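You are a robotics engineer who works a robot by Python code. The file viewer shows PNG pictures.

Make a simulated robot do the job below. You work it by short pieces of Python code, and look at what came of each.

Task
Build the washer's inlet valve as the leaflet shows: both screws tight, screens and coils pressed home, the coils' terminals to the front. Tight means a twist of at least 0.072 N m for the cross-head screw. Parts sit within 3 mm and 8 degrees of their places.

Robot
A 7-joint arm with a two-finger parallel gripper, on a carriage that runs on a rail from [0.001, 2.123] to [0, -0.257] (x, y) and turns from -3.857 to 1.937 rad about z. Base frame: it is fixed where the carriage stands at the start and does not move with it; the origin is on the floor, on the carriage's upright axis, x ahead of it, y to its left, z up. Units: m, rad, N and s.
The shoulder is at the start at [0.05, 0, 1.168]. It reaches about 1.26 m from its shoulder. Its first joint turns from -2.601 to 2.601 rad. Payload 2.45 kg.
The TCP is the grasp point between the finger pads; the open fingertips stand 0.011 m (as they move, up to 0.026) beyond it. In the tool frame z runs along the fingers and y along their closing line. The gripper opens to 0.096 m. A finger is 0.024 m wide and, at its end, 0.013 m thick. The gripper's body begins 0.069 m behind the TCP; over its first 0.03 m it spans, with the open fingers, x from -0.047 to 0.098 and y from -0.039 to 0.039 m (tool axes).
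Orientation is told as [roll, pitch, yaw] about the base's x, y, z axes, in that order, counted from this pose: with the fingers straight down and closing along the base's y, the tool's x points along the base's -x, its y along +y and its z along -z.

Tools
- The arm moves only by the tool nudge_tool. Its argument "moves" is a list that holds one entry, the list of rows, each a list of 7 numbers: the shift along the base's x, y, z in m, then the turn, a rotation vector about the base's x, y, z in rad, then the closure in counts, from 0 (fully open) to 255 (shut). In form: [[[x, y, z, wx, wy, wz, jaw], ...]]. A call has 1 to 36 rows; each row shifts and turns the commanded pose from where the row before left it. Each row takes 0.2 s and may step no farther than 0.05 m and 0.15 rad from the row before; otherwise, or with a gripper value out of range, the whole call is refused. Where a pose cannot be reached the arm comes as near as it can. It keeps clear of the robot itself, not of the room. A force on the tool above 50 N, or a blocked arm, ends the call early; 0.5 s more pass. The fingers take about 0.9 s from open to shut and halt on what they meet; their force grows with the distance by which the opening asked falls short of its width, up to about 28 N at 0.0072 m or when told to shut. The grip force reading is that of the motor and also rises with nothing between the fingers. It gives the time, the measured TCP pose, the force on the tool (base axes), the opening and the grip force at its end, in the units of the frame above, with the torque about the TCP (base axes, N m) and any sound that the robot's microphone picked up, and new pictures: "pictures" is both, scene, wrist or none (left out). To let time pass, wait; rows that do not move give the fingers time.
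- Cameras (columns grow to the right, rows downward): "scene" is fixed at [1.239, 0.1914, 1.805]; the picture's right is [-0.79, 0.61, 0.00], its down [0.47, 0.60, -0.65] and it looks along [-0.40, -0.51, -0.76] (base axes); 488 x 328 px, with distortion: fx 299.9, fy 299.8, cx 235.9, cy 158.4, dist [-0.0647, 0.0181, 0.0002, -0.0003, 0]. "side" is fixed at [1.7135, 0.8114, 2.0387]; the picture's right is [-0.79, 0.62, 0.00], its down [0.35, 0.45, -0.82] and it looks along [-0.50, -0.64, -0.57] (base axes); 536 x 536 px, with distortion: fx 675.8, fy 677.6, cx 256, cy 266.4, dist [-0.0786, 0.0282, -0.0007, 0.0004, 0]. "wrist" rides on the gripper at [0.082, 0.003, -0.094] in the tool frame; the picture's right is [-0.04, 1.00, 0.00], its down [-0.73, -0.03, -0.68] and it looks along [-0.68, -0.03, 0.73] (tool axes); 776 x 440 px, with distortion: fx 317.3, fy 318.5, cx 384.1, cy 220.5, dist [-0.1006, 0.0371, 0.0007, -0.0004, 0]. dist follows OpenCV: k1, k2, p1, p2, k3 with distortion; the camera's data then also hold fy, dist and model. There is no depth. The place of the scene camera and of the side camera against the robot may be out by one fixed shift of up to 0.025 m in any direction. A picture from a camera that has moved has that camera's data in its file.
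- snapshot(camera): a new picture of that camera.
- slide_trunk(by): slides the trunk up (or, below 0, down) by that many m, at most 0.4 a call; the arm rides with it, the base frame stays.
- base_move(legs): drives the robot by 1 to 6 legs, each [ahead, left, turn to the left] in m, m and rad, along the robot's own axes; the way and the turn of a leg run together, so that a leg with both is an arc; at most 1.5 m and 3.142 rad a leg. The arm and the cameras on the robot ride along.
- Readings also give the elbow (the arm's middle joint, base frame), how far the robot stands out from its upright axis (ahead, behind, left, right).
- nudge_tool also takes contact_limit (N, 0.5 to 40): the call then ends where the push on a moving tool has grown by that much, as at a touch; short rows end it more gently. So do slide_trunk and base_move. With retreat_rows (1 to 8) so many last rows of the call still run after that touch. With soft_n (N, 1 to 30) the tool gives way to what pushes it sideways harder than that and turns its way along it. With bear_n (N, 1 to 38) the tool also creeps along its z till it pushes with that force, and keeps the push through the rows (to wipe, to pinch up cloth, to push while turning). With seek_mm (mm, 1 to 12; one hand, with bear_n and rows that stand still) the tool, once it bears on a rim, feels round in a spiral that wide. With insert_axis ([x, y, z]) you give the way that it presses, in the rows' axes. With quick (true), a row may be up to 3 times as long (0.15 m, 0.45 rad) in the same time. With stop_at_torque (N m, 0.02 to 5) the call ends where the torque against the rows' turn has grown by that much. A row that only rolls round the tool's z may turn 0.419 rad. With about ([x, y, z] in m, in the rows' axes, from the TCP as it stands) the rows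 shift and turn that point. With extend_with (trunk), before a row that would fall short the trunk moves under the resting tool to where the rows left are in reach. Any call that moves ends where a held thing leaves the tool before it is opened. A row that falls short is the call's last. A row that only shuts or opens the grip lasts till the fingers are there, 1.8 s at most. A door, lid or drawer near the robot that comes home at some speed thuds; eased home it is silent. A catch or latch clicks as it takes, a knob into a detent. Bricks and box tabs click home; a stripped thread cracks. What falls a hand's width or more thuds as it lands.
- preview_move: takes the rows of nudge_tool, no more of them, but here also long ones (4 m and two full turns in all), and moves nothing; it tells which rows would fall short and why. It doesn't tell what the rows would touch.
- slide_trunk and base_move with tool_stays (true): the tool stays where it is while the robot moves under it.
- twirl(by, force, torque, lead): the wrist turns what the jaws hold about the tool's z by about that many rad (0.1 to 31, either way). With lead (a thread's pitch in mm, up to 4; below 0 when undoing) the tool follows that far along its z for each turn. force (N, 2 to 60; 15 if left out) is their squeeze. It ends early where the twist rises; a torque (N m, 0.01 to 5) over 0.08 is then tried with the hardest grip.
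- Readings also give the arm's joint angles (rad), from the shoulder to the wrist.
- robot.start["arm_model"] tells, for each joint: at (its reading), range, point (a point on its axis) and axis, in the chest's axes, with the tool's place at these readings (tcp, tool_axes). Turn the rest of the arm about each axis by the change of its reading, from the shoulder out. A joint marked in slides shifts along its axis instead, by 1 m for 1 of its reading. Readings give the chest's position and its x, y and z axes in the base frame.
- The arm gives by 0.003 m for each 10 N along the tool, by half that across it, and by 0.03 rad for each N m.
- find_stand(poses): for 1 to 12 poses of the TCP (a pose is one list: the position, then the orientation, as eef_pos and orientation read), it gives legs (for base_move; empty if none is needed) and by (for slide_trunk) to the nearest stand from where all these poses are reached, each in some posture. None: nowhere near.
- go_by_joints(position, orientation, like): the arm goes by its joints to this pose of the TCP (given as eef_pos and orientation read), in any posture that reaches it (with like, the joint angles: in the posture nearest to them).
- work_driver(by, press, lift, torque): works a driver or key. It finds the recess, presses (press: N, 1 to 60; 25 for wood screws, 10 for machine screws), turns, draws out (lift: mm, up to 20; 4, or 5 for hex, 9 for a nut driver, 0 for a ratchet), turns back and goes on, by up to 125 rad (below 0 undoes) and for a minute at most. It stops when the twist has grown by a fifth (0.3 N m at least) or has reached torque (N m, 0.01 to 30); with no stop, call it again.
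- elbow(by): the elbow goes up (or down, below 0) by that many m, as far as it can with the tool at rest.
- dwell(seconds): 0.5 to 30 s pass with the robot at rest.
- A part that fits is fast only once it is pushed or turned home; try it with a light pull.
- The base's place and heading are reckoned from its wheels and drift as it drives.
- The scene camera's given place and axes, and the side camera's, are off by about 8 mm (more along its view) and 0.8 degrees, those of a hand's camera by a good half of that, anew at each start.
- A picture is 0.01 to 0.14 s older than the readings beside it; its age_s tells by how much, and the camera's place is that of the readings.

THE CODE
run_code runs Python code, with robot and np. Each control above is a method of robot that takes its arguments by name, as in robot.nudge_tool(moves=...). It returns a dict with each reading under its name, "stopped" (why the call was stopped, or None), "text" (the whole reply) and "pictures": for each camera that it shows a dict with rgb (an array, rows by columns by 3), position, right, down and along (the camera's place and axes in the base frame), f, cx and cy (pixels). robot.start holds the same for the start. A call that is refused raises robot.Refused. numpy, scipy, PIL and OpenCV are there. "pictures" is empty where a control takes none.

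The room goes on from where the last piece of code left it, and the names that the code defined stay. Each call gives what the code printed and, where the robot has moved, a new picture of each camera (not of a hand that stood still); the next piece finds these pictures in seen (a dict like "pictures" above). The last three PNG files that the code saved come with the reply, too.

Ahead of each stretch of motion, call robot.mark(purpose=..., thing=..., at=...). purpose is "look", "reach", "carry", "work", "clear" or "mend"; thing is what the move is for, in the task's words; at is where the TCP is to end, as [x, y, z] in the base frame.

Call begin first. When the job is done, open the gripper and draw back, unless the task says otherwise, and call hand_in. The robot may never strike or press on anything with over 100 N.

Request:
begin()

```text
The code runs in /workdir/runs/start0.
time_s: 0.0
eef_pos: [0.4839, -0.7757, 1.1968]
orientation: [0.0, 0.0, 0.001]
force: [0.1, -0.8, 0.1]
wrist_torque: [0.01, 0.0, 0.02]
opening: 0.096
finger_force: 0.0
joint angles: [1.059, 1.84, 0.211, 0.25, 0.0, -1.84, -1.059]
elbow: [0.4367, -0.6886, 1.386]
trunk travel left (down, up): [-0.673, 0.037]
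robot x, y, heading: [0.0042, -0.0015, -0.001]
stands out: [0.535, 0.219, 2.333, 0.844]
chest position: [-0.0004, 0.0009, 1.1681]
chest axes: [[1.0, 0.0, 0.0], [0.0, 1.0, 0.0], [0.0, 0.0, 1.0]]
at 0 s; pictures: scene, wrist, side
```

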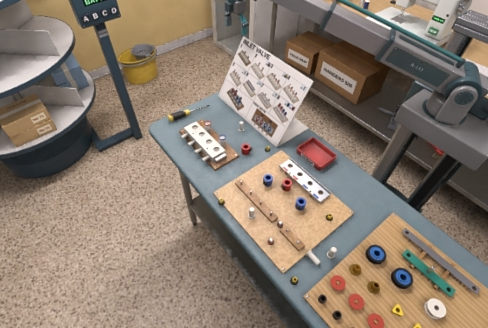

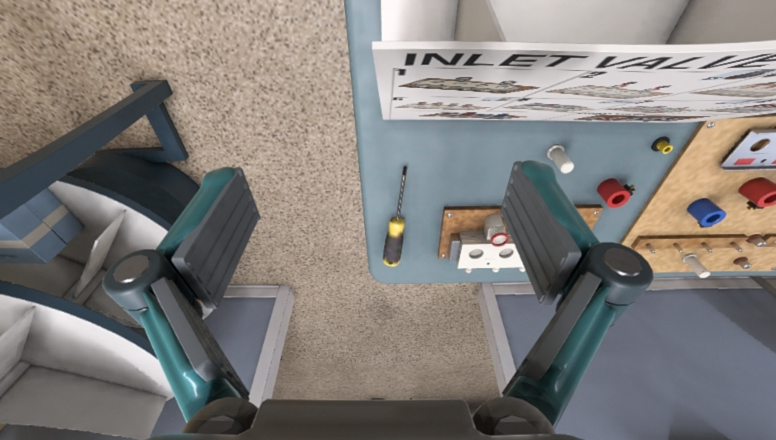

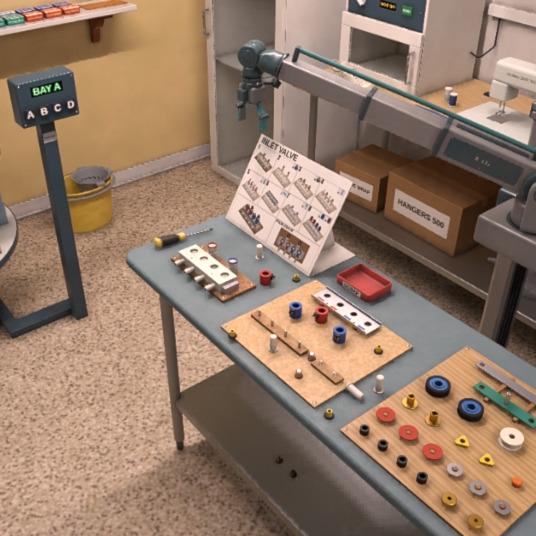

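```python
import numpy as np, cv2
from PIL import Image
print(robot.start.keys())
for k,v in robot.start.items():
    if k!='pictures': print(k, v)
P=robot.start['pictures']
for c,p in P.items():
    print(c,{k:(v if k!='rgb' else v.shape) for k,v in p.items()})
def crop(img,x0,y0,x1,y1,s,name):
    im=Image.fromarray(img[y0:y1,x0:x1]).resize(((x1-x0)*s,(y1-y0)*s),Image.LANCZOS); im.save(name)
crop(P['side']['rgb'],210,120,370,290,6,'a.png')
crop(P['side']['rgb'],130,200,430,440,4,'b.png')
crop(P['wrist']['rgb'],360,20,776,300,3,'c.png')
```

```text
dict_keys(['stopped', 'text', 'time_s', 'eef_pos', 'orientation', 'force', 'wrist_torque', 'opening', 'finger_force', 'joint angles', 'elbow', 'trunk travel left (down, up)', 'robot x, y, heading', 'stands out', 'chest position', 'chest axes', 'pictures', 'arm_model'])
stopped None
text time_s: 0.0
eef_pos: [0.4839, -0.7757, 1.1968]
orientation: [0.0, 0.0, 0.001]
force: [0.1, -0.8, 0.1]
wrist_torque: [0.01, 0.0, 0.02]
opening: 0.096
finger_force: 0.0
joint angles: [1.059, 1.84, 0.211, 0.25, 0.0, -1.84, -1.059]
elbow: [0.4367, -0.6886, 1.386]
trunk travel left (down, up): [-0.673, 0.037]
robot x, y, heading: [0.0042, -0.0015, -0.001]
stands out: [0.535, 0.219, 2.333, 0.844]
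chest position: [-0.0004, 0.0009, 1.1681]
chest axes: [[1.0, 0.0, 0.0], [0.0, 1.0, 0.0], [0.0, 0.0, 1.0]]
time_s 0.0
eef_pos [0.4839, -0.7757, 1.1968]
orientation [0.0, 0.0, 0.001]
force [0.1, -0.8, 0.1]
wrist_torque [0.01, 0.0, 0.02]
opening 0.096
finger_force 0.0
joint angles [1.059, 1.84, 0.211, 0.25, 0.0, -1.84, -1.059]
elbow [0.4367, -0.6886, 1.386]
trunk travel left (down, up) [-0.673, 0.037]
robot x, y, heading [0.0042, -0.0015, -0.001]
stands out [0.535, 0.219, 2.333, 0.844]
chest position [-0.0004, 0.0009, 1.1681]
chest axes [[1.0, 0.0, 0.0], [0.0, 1.0, 0.0], [0.0, 0.0, 1.0]]
arm_model {'at': [1.05941, 1.83993, 0.21188, 0.24923, -0.00017, -1.83993, -1.05941], 'range': [[-2.56563, 2.56563], [0.66323, 2.40855], [0.0, 0.29671], [0.0, 0.29671], [-2.86234, 2.86234], [-2.00713, 2.00713], [-3.00197, 3.00197]], 'point': [[0.05, 0.0, -0.13], [0.05, 0.0, 0.0], [0.3104, -0.464, 0.1467], [0.4374, -0.6903, 0.2183], [0.4374, -0.6903, 0.2183], [0.4846, -0.7744, 0.2449], [0.4846, -0.7744, 0.1799]], 'axis': [[0.0, 0.0, -1.0], [-0.872, -0.4894, 0.0], [0.4718, -0.8407, 0.2658], [0.4718, -0.8407, 0.2658], [0.4718, -0.8407, 0.2658], [-0.872, -0.4894, 0.0001], [-0.0001, 0.0, -1.0]], 'slides': [False, False, True, True, False, False, False], 'tcp': [0.4846, -0.7744, 0.0283], 'tool_axes': [[-1.0, 0.0, 0.0001], [0.0, 1.0, 0.0], [-0.0001, 0.0, -1.0]]}
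scene {'position': array([1.239 , 0.1914, 1.805 ]), 'right': array([-0.7903,  0.6128,  0.    ]), 'down': array([ 0.4677,  0.6032, -0.646 ]), 'along': array([-0.3959, -0.5105, -0.7633]), 'f': 299.9, 'cx': 235.9, 'cy': 158.4, 'fy': 299.8, 'dist': array([-0.0647,  0.0181,  0.0002, -0.0003,  0.    ]), 'model': 'radial', 'age_s': 0.096, 'rgb': (328, 488, 3)}
wrist {'position': array([ 0.4034, -0.7705,  1.2896]), 'right': array([ 0.04  ,  0.9992, -0.0012]), 'down': array([ 0.7338, -0.0286,  0.6788]), 'along': array([ 0.6782, -0.0279, -0.7343]), 'f': 317.3, 'cx': 384.1, 'cy': 220.5, 'fy': 318.5, 'dist': array([-0.1006,  0.0371,  0.0007, -0.0004,  0.    ]), 'model': 'radial', 'age_s': 0.091, 'rgb': (440, 776, 3)}
side {'position': array([1.7135, 0.8114, 2.0387]), 'right': array([-0.7876,  0.6162,  0.    ]), 'down': array([ 0.354 ,  0.4524, -0.8185]), 'along': array([-0.5044, -0.6446, -0.5745]), 'f': 675.8, 'cx': 256.0, 'cy': 266.4, 'fy': 677.6, 'dist': array([-0.0786,  0.0282, -0.0007,  0.0004,  0.    ]), 'model': 'radial', 'age_s': 0.098, 'rgb': (536, 536, 3)}
at 0 s; pictures: a.png, b.png, c.png
```

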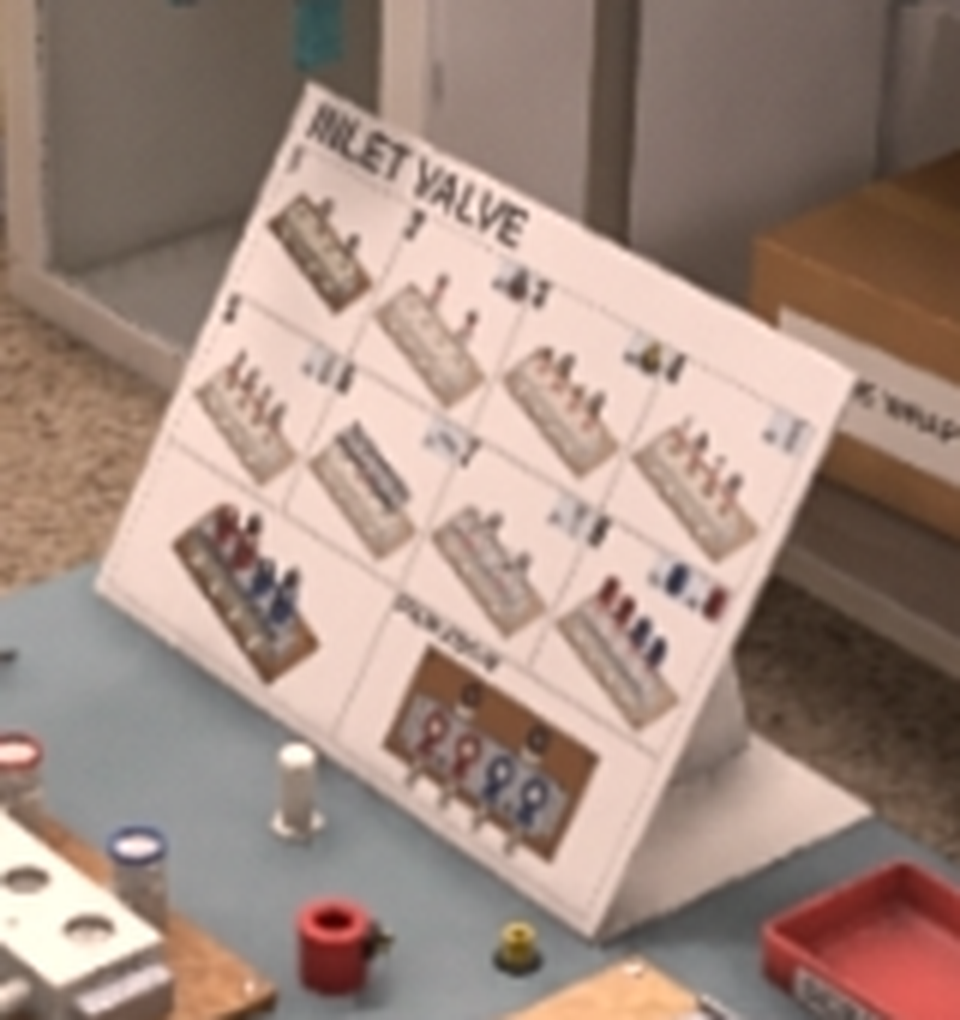

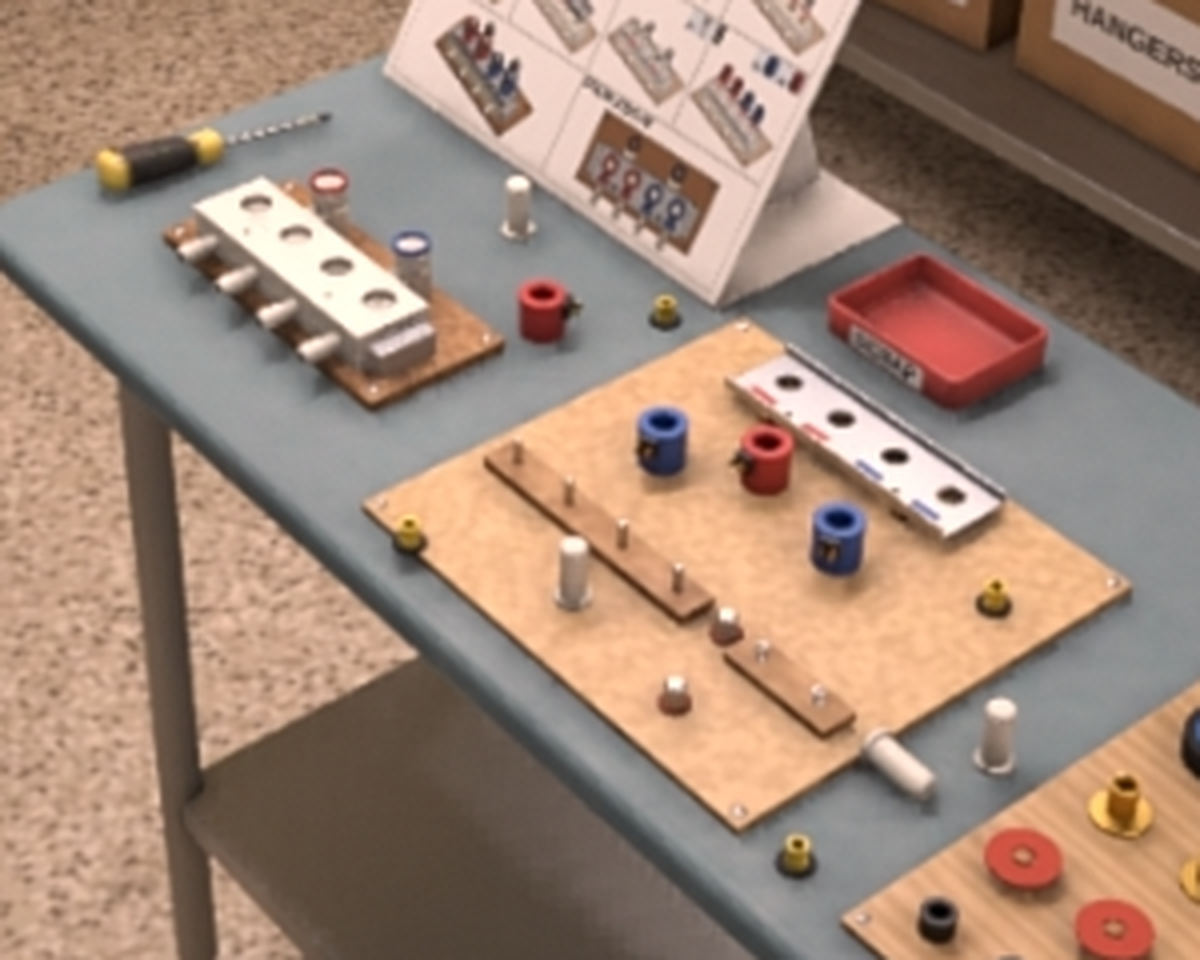

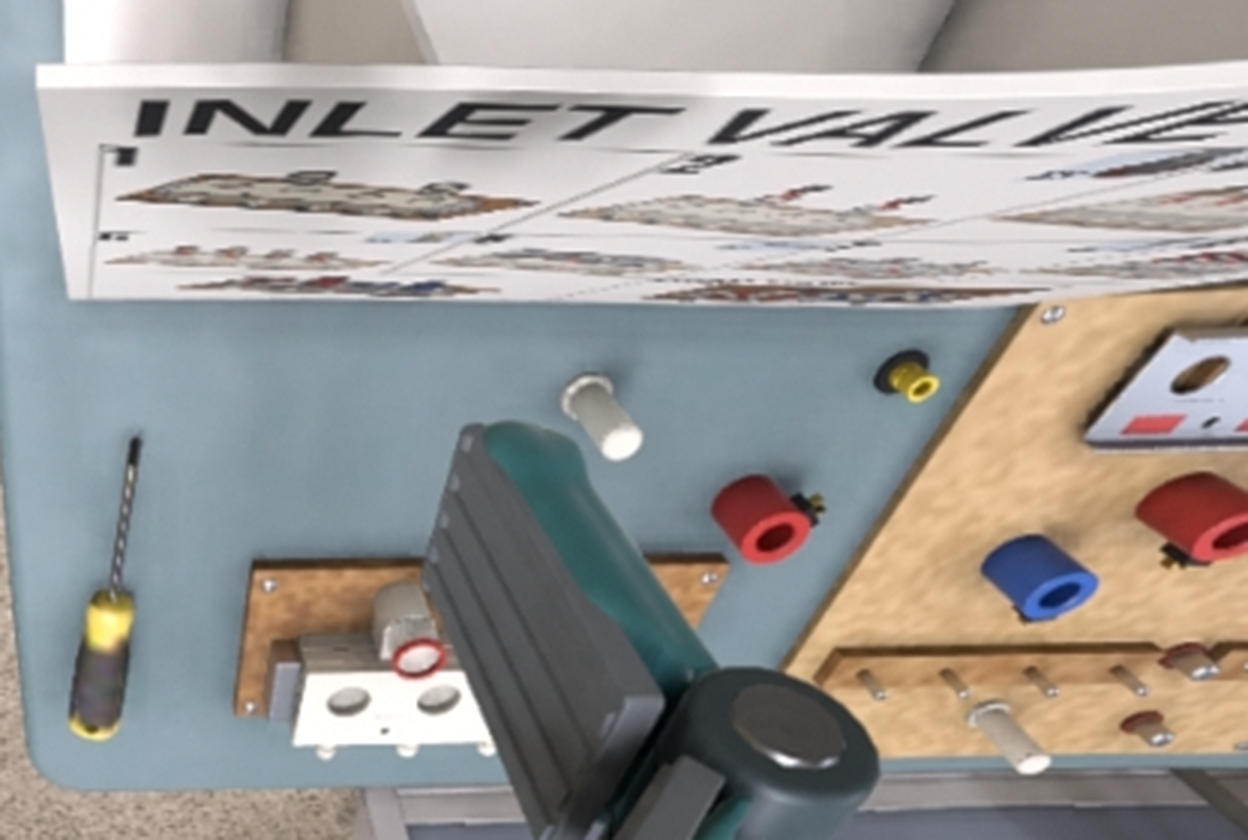

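```python
from scipy.spatial.transform import Rotation as Rot
from scipy.optimize import least_squares
import time, pickle
def K(p): return np.array([[p['f'],0,p['cx']],[0,p['fy'],p['cy']],[0,0,1.]])
def Rc(p):
    M=np.array([p['right'],p['down'],p['along']],float).T
    u,_,vt=np.linalg.svd(M); return u@vt
def ray(p,uv):
    n=cv2.undistortPointsIter(np.array([[uv]],float),K(p),np.array(p['dist'],float),None,None,(3,50,1e-9))[0,0]
    d=Rc(p)@np.array([n[0],n[1],1.]); return np.array(p['position'],float),d/np.linalg.norm(d)
def onz(p,uv,z):
    o,d=ray(p,uv); return o+d*(z-o[2])/d[2]
def proj(p,X):
    X=np.atleast_2d(np.array(X,float)); c=(X-p['position'])@Rc(p)
    x=c[:,0]/c[:,2]; y=c[:,1]/c[:,2]; k1,k2,p1,p2,k3=p['dist']; r2=x*x+y*y
    s=1+k1*r2+k2*r2**2+k3*r2**3
    xd=x*s+2*p1*x*y+p2*(r2+2*x*x); yd=y*s+p1*(r2+2*y*y)+2*p2*x*y
    return np.stack([p['f']*xd+p['cx'],p['fy']*yd+p['cy']],1)
def tri(obs):
    A=np.zeros((3,3));b=np.zeros(3)
    for p,uv in obs:
        o,d=ray(p,uv);M=np.eye(3)-np.outer(d,d);A+=M;b+=M@o
    X=np.linalg.solve(A,b)
    return X,[np.round(proj(p,X)[0]-uv,1) for p,uv in obs]
def snap(c,n=1):
    ims=[]
    for i in range(n):
        r=robot.snapshot(camera=c); p=r['pictures'][c]; ims.append(p['rgb'].astype(float))
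    p=dict(p); p['rgb']=np.clip(np.mean(ims,0)+.5,0,255).astype(np.uint8); return p
r=robot.snapshot(camera='side'); print(r.keys(), r['text'])
S0={c:snap(c,6) for c in ['scene','side','wrist']}
print(np.abs(S0['side']['rgb'].astype(int)-P['side']['rgb']).mean())
crop(S0['side']['rgb'],215,125,360,285,7,'a.png')
crop(S0['scene']['rgb'],150,90,360,295,5,'b.png')
print(robot.snapshot(camera='side')['text'])
```

```text
dict_keys(['stopped', 'text', 'taken', 'pictures']) taken
0.6428654303111309
taken
at 0 s; pictures: a.png, b.png
```

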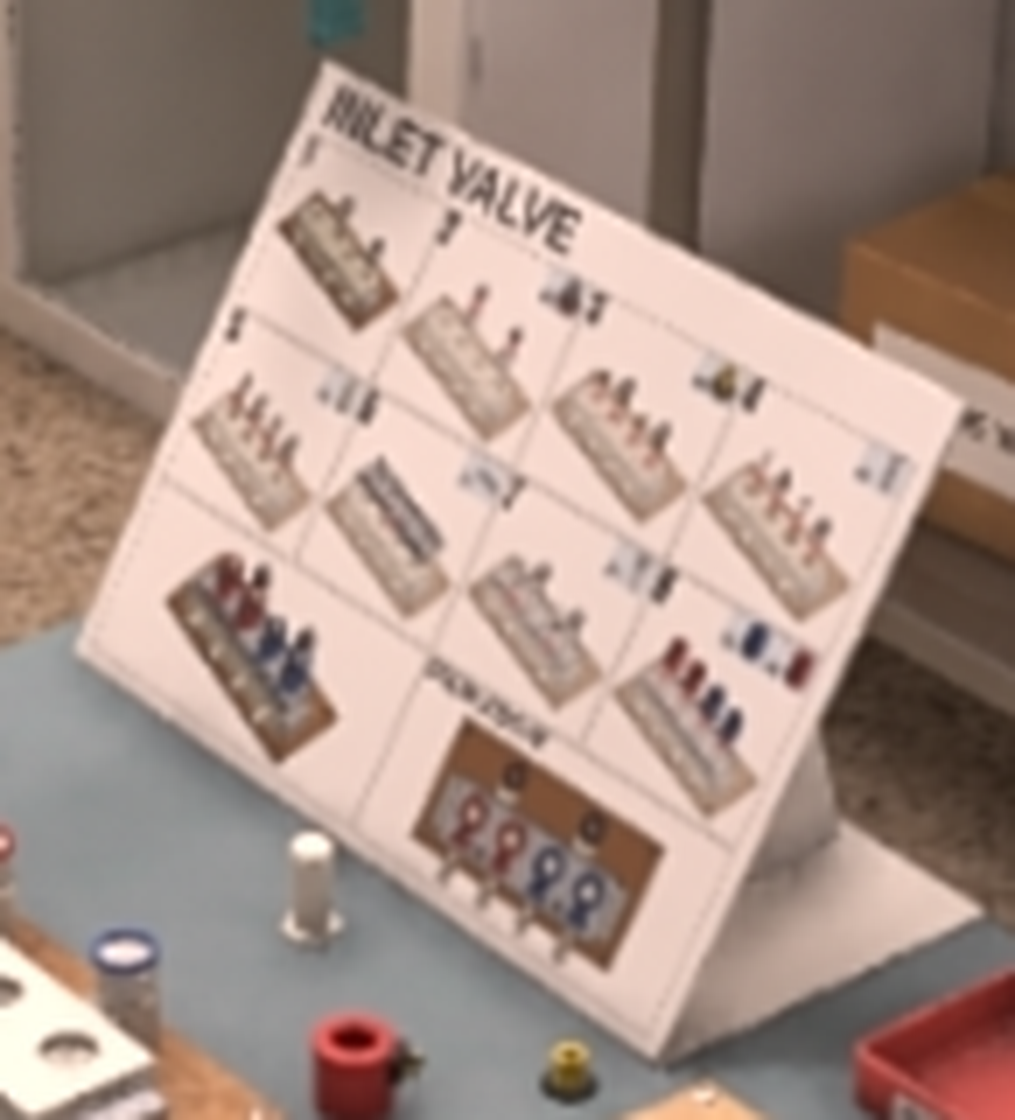

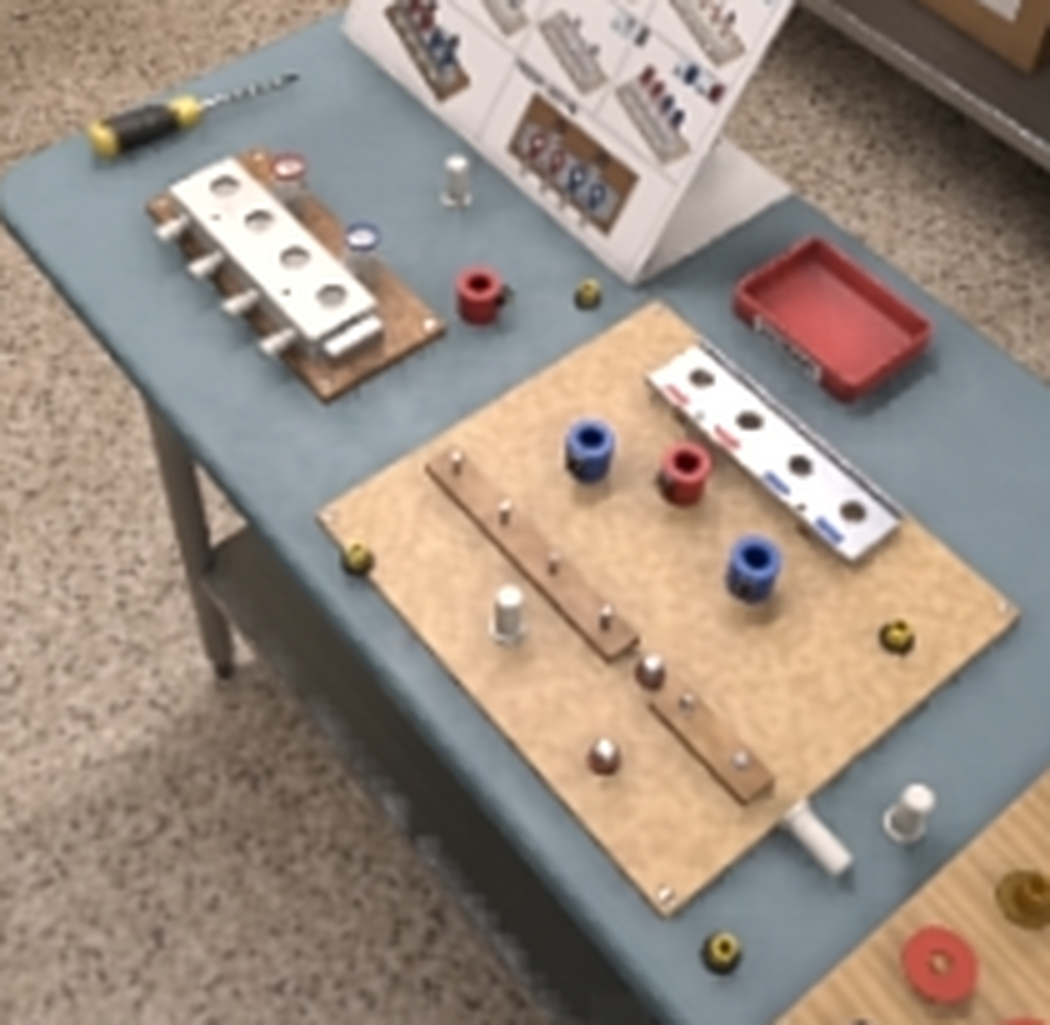

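```python
def side_b(u,v): return np.array([130+(u+.5)/4-.5,200+(v+.5)/4-.5])
def scene_b(u,v): return np.array([150+(u+.5)/5-.5,90+(v+.5)/5-.5])
def wr_c(u,v): return np.array([360+(u+.5)/3-.5,20+(v+.5)/3-.5])
L={
'tubeA_top':(side_b(517,183),scene_b(456,163),wr_c(622,440)),
'redcoilA_top':(side_b(542,292),scene_b(479,281),wr_c(779,535)),
'diaA_top':(side_b(665,301),scene_b(589,287),wr_c(922,387)),
'redinlet':(side_b(328,180),scene_b(288,166),wr_c(418,657)),
'hole1':(side_b(255,203),scene_b(225,185),wr_c(348,700)),
'hole2':(side_b(295,234),scene_b(259,219),wr_c(438,699)),
'drvtip':(side_b(330,117),scene_b(298,76),wr_c(135,438)),
'boardscrew':(side_b(742,326),scene_b(658,311),wr_c(1052,314)),
'blueA_top':(side_b(662,419),scene_b(590,436),wr_c(1062,594)),
'tubeB_top':(side_b(573,546),scene_b(508,596),wr_c(1034,761)),
'basescrew':(side_b(486,339),scene_b(430,324),wr_c(710,577)),
'brhole1':(side_b(789,382),scene_b(701,377),wr_c(1200,373)),
'leafBL':(side_b(383,72),scene_b(342,32),wr_c(70,298)),
}
for k,(a,b,c) in L.items():
    X,e=tri([(S0['side'],a),(S0['scene'],b),(S0['wrist'],c)])
    X2,e2=tri([(S0['side'],a),(S0['scene'],b)])
    print(k,X.round(4),e,X2.round(4))
```

```text
tubeA_top [ 0.6493 -0.5311  0.9259] [array([ 0.7, -3.3]), array([0.6, 2.4]), array([-3.7,  1.4])] [ 0.5921 -0.6063  0.852 ]
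redcoilA_top [ 0.7146 -0.4193  0.9173] [array([ 0.7, -3.6]), array([0.6, 2.5]), array([-3.6,  0.7])] [ 0.6687 -0.4781  0.8512]
diaA_top [ 0.6375 -0.3729  0.9005] [array([ 0.7, -3.3]), array([0.4, 2.2]), array([-3.8,  0.6])] [ 0.5939 -0.4204  0.8429]
redinlet [ 0.773  -0.6037  0.9402] [array([ 0.4, -3.1]), array([0.2, 2.3]), array([-1.6,  0.1])] [ 0.7283 -0.6768  0.8738]
hole1 [ 0.8212 -0.6304  0.926 ] [array([ 0.5, -3.3]), array([-0. ,  2.4]), array([-1.2, -0.3])] [ 0.7793 -0.7053  0.8583]
hole2 [ 0.8214 -0.5778  0.927 ] [array([ 0.4, -3.5]), array([0. , 2.5]), array([-1.2, -0.4])] [ 0.7791 -0.6497  0.8586]
drvtip [ 0.6677 -0.7527  0.8835] [array([ 0.8, -3.2]), array([-0.2,  2.5]), array([-1.5,  0.1])] [ 0.5968 -0.865   0.789 ]
boardscrew [ 0.6053 -0.3246  0.8919] [array([ 0.7, -3.5]), array([0.3, 2.2]), array([-4.5,  0.7])] [ 0.562  -0.3672  0.8362]
blueA_top [ 0.7519 -0.246   0.9267] [array([ 0.4, -3.7]), array([0.5, 2.5]), array([-3.7, -0.3])] [ 0.7185 -0.282   0.8758]
tubeB_top [ 0.8883 -0.1753  0.9365] [array([-0.1, -4. ]), array([0.6, 2.8]), array([-2.3, -1.1])] [ 0.8637 -0.2045  0.8902]
basescrew [ 0.7624 -0.4238  0.8944] [array([ 0.7, -3.6]), array([0.2, 2.6]), array([-2.3, -0. ])] [ 0.7211 -0.4796  0.8302]
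brhole1 [ 0.6329 -0.2475  0.902 ] [array([ 0.4, -4. ]), array([0.6, 2.5]), array([-5.5,  0.3])] [ 0.5893 -0.2874  0.8443]
leafBL [ 0.5933 -0.7829  0.8825] [array([ 0.6, -2.7]), array([0.1, 2.1]), array([-2.1,  0.9])] [ 0.5214 -0.8904  0.7948]
at 0 s; pictures: none, as the robot has not moved
```

```python
crop(S0['scene']['rgb'],205,25,325,155,8,'a.png')
crop(S0['side']['rgb'],215,20,536,300,4,'b.png')
crop(S0['wrist']['rgb'],340,20,560,300,4,'c.png')
```

```text
at 0 s; pictures: a.png, b.png, c.png
```

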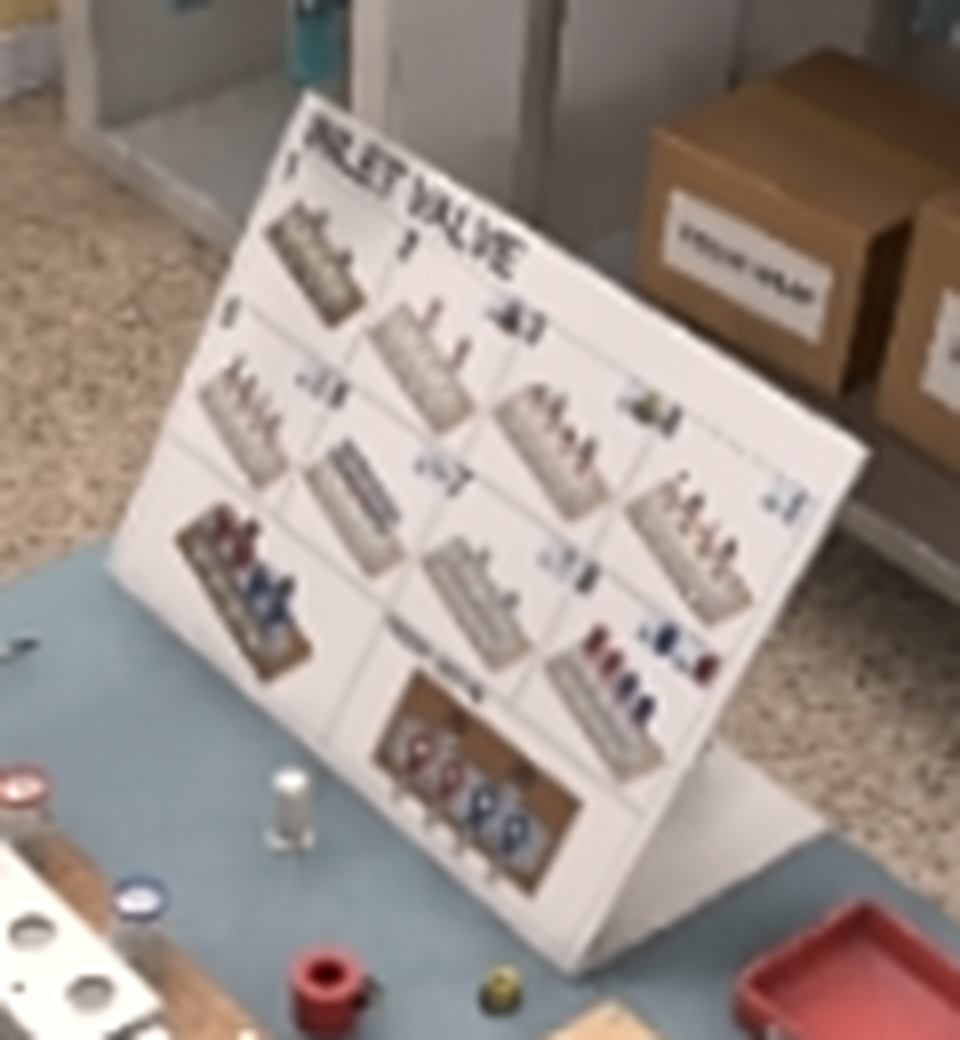

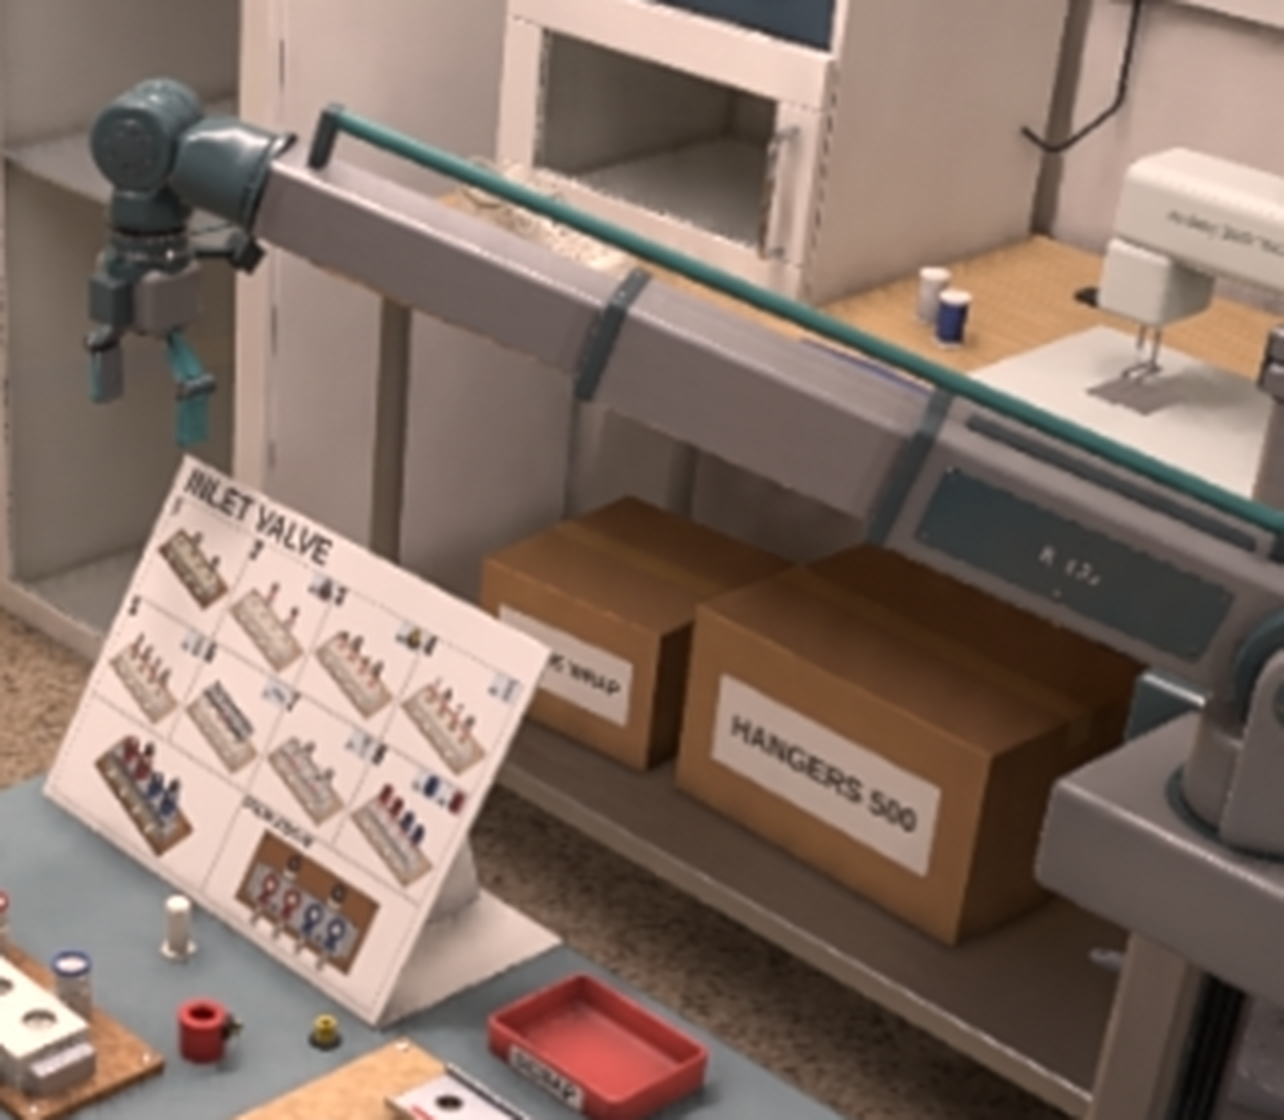

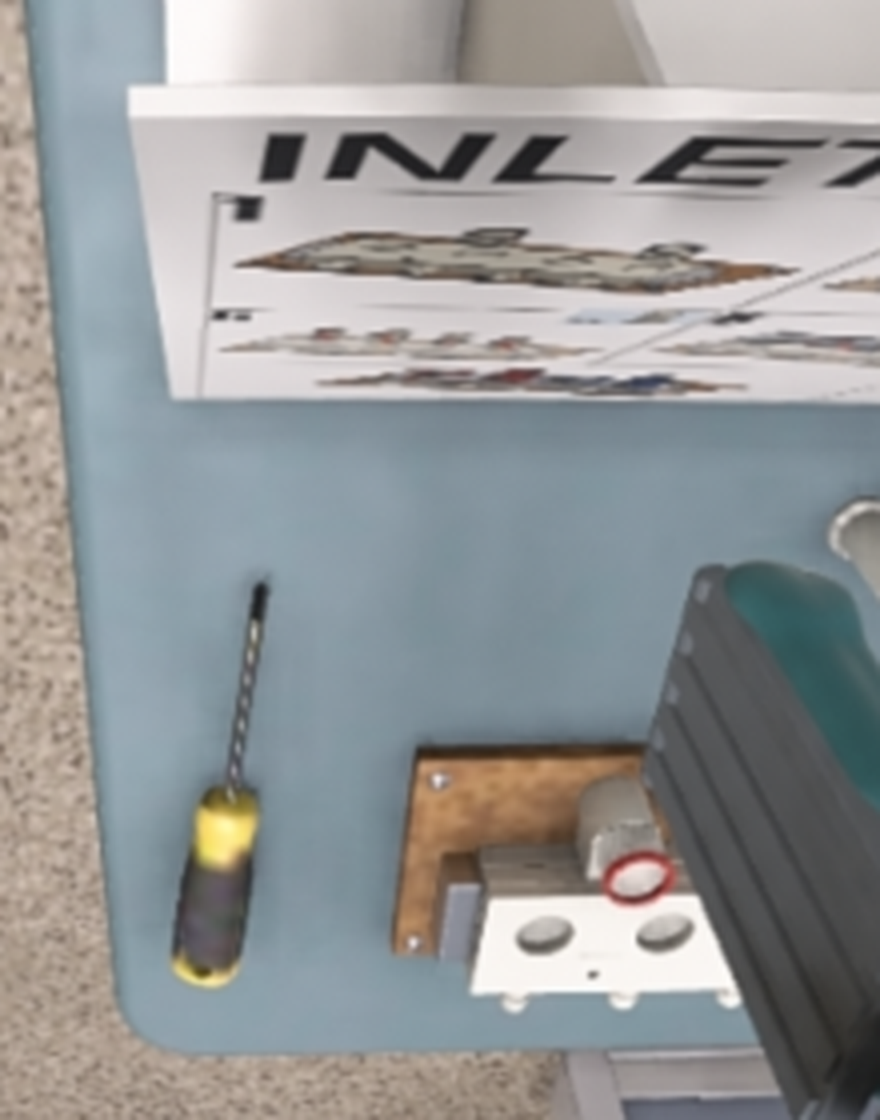

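```python
def cv(x0,y0,s): return lambda u,v: np.array([x0+(u+.5)/s-.5,y0+(v+.5)/s-.5])
sc_a=cv(205,25,8); sd_b=cv(215,20,4); wr_d=cv(340,20,4); sd_a=cv(215,125,7)
OB={k:{'side':a,'scene':b,'wrist':c} for k,(a,b,c) in L.items()}
OB['leafTL']={'side':sd_a(325,62),'scene':sc_a(308,93),'wrist':wr_d(129,100)}
OB['leafTR']={'side':sd_a(965,400),'scene':sc_a(868,452)}
OB['leafBR']={'side':sd_a(660,1062),'scene':sc_a(574,977)}
OB['fingerL']={'side':sd_b(192,442),'scene':sc_a(312,82)}
OB['bs2']={'side':side_b(374,390),'scene':scene_b(328,383)}
OB['bd2']={'side':side_b(383,504),'scene':scene_b(334,518)}
OB['bd3']={'side':side_b(739,811),'scene':scene_b(666,894)}
OB['bd4']={'side':side_b(1114,582),'scene':scene_b(1002,606)}
OB['hole3']={'side':side_b(337,266),'scene':scene_b(295,256)}
OB['hole4']={'side':side_b(379,298),'scene':scene_b(331,294)}
names=list(OB)
def adj(p,d):
    q=dict(p); R=Rot.from_rotvec(d[3:6]).as_matrix()@Rc(p)
    q['position']=p['position']+d[:3]; q['right'],q['down'],q['along']=R.T; return q
X0=np.array([tri([(S0[c],uv) for c,uv in OB[n].items()])[0] for n in names])
def cams(x):
    return {'side':adj(S0['side'],x[0:6]+np.r_[x[18:21],0,0,0]),'scene':adj(S0['scene'],x[6:12]+np.r_[x[18:21],0,0,0]),'wrist':adj(S0['wrist'],x[12:18])}
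def res(x):
    C=cams(x); X=x[21:].reshape(-1,3); r=[]
    for n,Xi in zip(names,X):
        for c,uv in OB[n].items(): r+=list((proj(C[c],Xi)[0]-uv)/0.4)
    sg=np.array([.006]*3+[.008]*3)
    r+=list(x[0:6]/sg)+list(x[6:12]/sg)+list(x[12:18]/(sg*.55))+list(x[18:21]/.012)
    G=dict(zip(names,X))
    for a,b in [('bd2','boardscrew'),('bd3','boardscrew'),('bd4','boardscrew'),('bs2','basescrew'),('hole1','hole4'),('hole2','hole3'),('leafTL','leafTR'),('leafBL','leafBR')]: r.append((G[a][2]-G[b][2])/.001)
    r+=list((G['fingerL']-np.array([0.4839,-0.7757+.054,1.1968-.011]))/.004)
    return np.array(r)
s=least_squares(res,np.r_[np.zeros(21),X0.ravel()],x_scale=.01)
C0=cams(s.x); G0=dict(zip(names,s.x[21:].reshape(-1,3)))
print(s.cost,s.x[:21].round(4))
for n in names: print(n,G0[n].round(4))
# boom: project axis and offsets
im=Image.fromarray(S0['side']['rgb'][20:300,215:536]).resize((321*4,280*4),Image.LANCZOS); im=np.array(im)
sh=np.array([.05,0,1.168]); ax=np.array([0.4718,-0.8407,0.2658]); lat=np.array([.872,.4894,0]); up=np.cross(ax,lat); up*=np.sign(up[2])
for t in np.arange(0,.95,.1):
    for a,b,col in [(0,0,(255,0,0)),(.03,-.03,(0,255,0)),(.04,-.04,(255,255,0)),(.05,-.05,(0,0,255)),(.03,.03,(0,255,0)),(.04,.04,(255,255,0)),(-.03,.03,(0,255,0)),(-.04,.04,(255,255,0))]:
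        uv=proj(C0['side'],sh+t*ax+a*lat+b*up)[0]; cv2.circle(im,(int((uv[0]-215+.5)*4),int((uv[1]-20+.5)*4)),3,col,-1)
Image.fromarray(im).save('a.png')
```

```text
13.036317358775264 [ 0.0021 -0.004   0.0006 -0.0047  0.002  -0.0057 -0.0013  0.0058  0.0003
  0.     -0.0056 -0.0032  0.0026 -0.0012 -0.0029  0.0012  0.0036  0.0037
  0.003   0.0069  0.0035]
tubeA_top [ 0.6452 -0.5289  0.9261]
redcoilA_top [ 0.7112 -0.4166  0.9168]
diaA_top [ 0.6347 -0.3703  0.8998]
redinlet [ 0.7686 -0.6027  0.9408]
hole1 [ 0.817  -0.6293  0.9268]
hole2 [ 0.8176 -0.5769  0.9273]
drvtip [ 0.6643 -0.7504  0.8861]
boardscrew [ 0.6028 -0.3213  0.891 ]
blueA_top [ 0.7498 -0.2425  0.9257]
tubeB_top [ 0.8869 -0.1719  0.9352]
basescrew [ 0.7595 -0.4218  0.8939]
brhole1 [ 0.6309 -0.2431  0.9009]
leafBL [ 0.5898 -0.7797  0.8863]
leafTL [ 0.4376 -0.7777  1.1476]
leafTR [ 0.4448 -0.3553  1.1477]
leafBR [ 0.5959 -0.3559  0.8862]
fingerL [ 0.4798 -0.7208  1.1897]
bs2 [ 0.8584 -0.4231  0.8939]
bd2 [ 0.926  -0.3206  0.8912]
bd3 [0.9276 0.0312 0.8911]
bd4 [0.6027 0.0322 0.8906]
hole3 [ 0.8174 -0.5234  0.9272]
hole4 [ 0.8174 -0.4723  0.9268]
at 0 s; pictures: a.png
```

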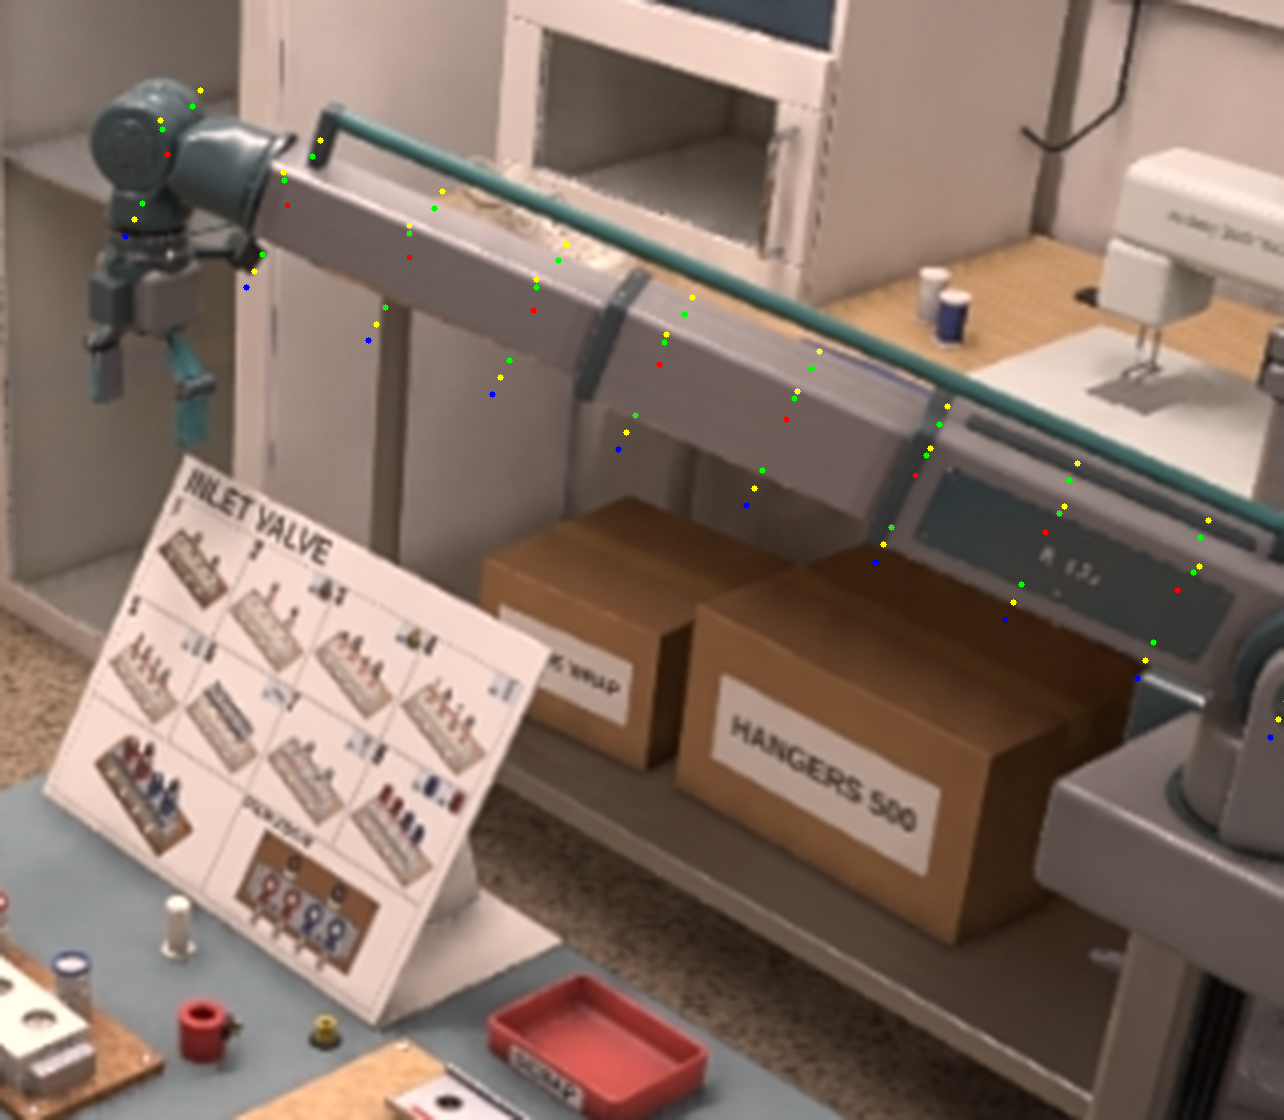

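```python
R0=np.diag([-1.,1,-1])
def Rof(o): return Rot.from_euler('xyz',o).as_matrix()@R0
def Oof(R): return Rot.from_matrix(R@R0).as_euler('xyz')
def Ryaw(deg): return Rof([0,0,np.radians(deg)])
LEAF={'TL':np.array([.438,-.778,1.149]),'TR':np.array([.445,-.355,1.149]),'BL':np.array([.590,-.780,.886]),'BR':np.array([.596,-.356,.886])}
def leafpts():
    a=np.linspace(0,1,60)[:,None]
    return np.vstack([LEAF['TL']*(1-a)+LEAF['TR']*a,LEAF['TR']*(1-a)+LEAF['BR']*a])
WL=0.2166
def boomclear(p,R,sh,hw=.031):
    w=p-WL*R[:,2]; d=w-sh; Lb=np.linalg.norm(d); d/=Lb
    lat=np.cross([0,0,1],d); lat/=np.linalg.norm(lat); up=np.cross(d,lat)
    q=leafpts()-sh; t=q@d; a=np.abs(q@lat)-hw; b=np.abs(q@up)-hw; c=np.maximum(t-Lb,0)
    dist=np.where((a<0)&(b<0)&(c==0),np.maximum(a,b),np.sqrt(np.maximum(a,0)**2+np.maximum(b,0)**2+c**2))
    return round(float(dist.min()),4),round(float(Lb),4)
for y0 in [0,.03,.05,.07,.09]:
    sh=np.array([.05,y0,1.205])
    print(y0,[boomclear(np.array(p),R0,sh) for p in [(.817,-.629,.93),(.832,-.603,1.08),(.769,-.603,.95),(.645,-.529,.92),(.711,-.417,.91),(.635,-.37,.9),(.8,-.755,.9)]])
print(robot.preview_move(moves=[[[.33,.146,-.26,0,0,0,0]]])['text'])
print(robot.find_stand(poses=[[.817,-.629,.93,0,0,0],[.8,-.755,.9,0,0,0]])['text'])
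for n,uv in [('hend',(206,985)),('hfront',(232,790)),('tip',(261,584))]:
    print(n,onz(C0['wrist'],wr_d(*uv),.898).round(4))
for uv in [(70,500),(115,1000),(300,1053)]: print(onz(C0['wrist'],wr_d(*uv),.886).round(4))
```

```text
0 [(-0.0063, 0.9937), (0.0742, 0.9917), (0.0029, 0.9392), (-0.0211, 0.7991), (0.0473, 0.7855), (0.0421, 0.6978), (-0.022, 1.0679)]
0.03 [(0.0019, 1.0129), (0.0771, 1.0102), (0.0029, 0.9587), (-0.0209, 0.8193), (0.0542, 0.8018), (0.0465, 0.7142), (-0.022, 1.0893)]
0.05 [(0.0072, 1.026), (0.0798, 1.0229), (0.0042, 0.972), (-0.0173, 0.833), (0.0585, 0.8131), (0.0493, 0.7256), (-0.0221, 1.1038)]
0.07 [(0.0131, 1.0394), (0.0828, 1.0358), (0.0097, 0.9856), (-0.0135, 0.8471), (0.0626, 0.8248), (0.0519, 0.7373), (-0.0223, 1.1185)]
0.09 [(0.019, 1.0529), (0.0862, 1.0489), (0.015, 0.9993), (-0.0111, 0.8613), (0.0666, 0.8367), (0.0543, 0.7494), (-0.022, 1.1333)]
every row is in reach
legs: [[-0.0001, -0.2547, 0.0]]
by: 0.0
hend [ 0.8804 -0.7754  0.898 ]
hfront [ 0.7557 -0.7621  0.898 ]
tip [ 0.6567 -0.7508  0.898 ]
[ 0.627  -0.8178  0.886 ]
[ 0.9051 -0.8213  0.886 ]
[ 0.9527 -0.7273  0.886 ]
at 0 s; pictures: scene, wrist, side
```

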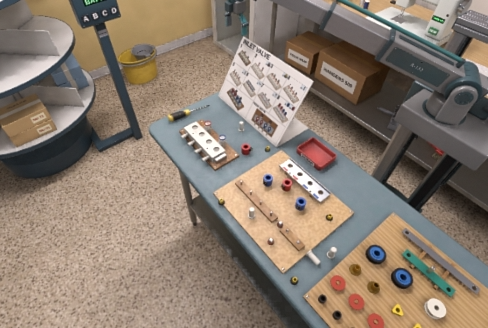

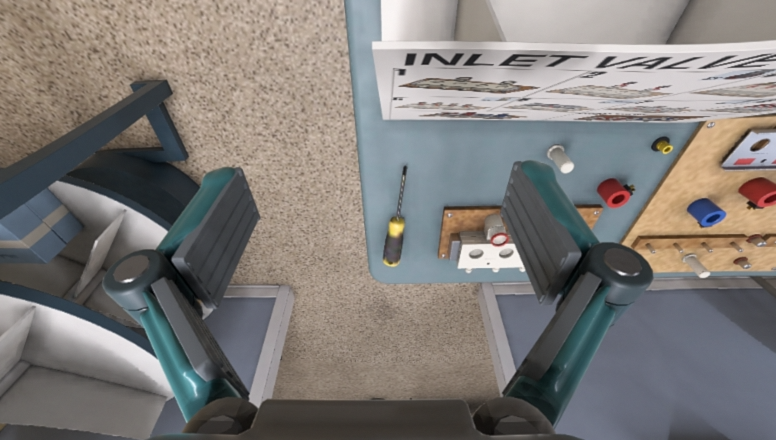

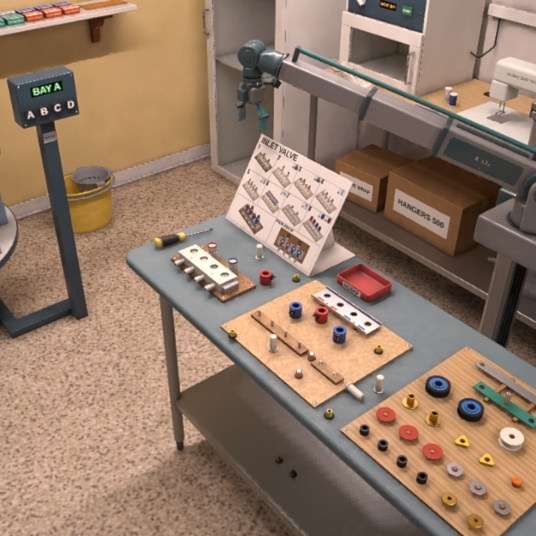

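```python
p0=np.array(robot.start['eef_pos'])
for Lb in [1.03,1.04,1.045,1.05,1.055,1.06,1.07]:
    d=np.array([.767,-.70,-.05]); d/=np.linalg.norm(d)
    w=np.array([.0496,.001,1.168])+d*Lb; p=w-[0,0,WL]
    print(Lb,robot.preview_move(moves=[[[*(p-p0),0,0,0,0]]])['text'])
```

```text
1.03 every row is in reach
1.04 every row is in reach
1.045 every row is in reach
1.05 every row is in reach
1.055 every row is in reach
1.06 would fall short: row 1 (row 1: joint 3, 4 at its end (1 is at the shoulder); short by 0.009 m and 0.0 rad; no clear posture reaches the last pose from here; it does with the tool turned by [-0.367, -0.367, 0.0] rad about the base axes; with extend_with the robot looks for a place from which the rows are in reach)
1.07 would fall short: row 1 (row 1: joint 3, 4 at its end (1 is at the shoulder); short by 0.031 m and 0.0 rad; no clear posture reaches the last pose from here; it does with the tool turned by [-0.367, -0.367, 0.0] rad about the base axes; with extend_with the robot looks for a place from which the rows are in reach)
at 0 s; pictures: scene, wrist, side
```

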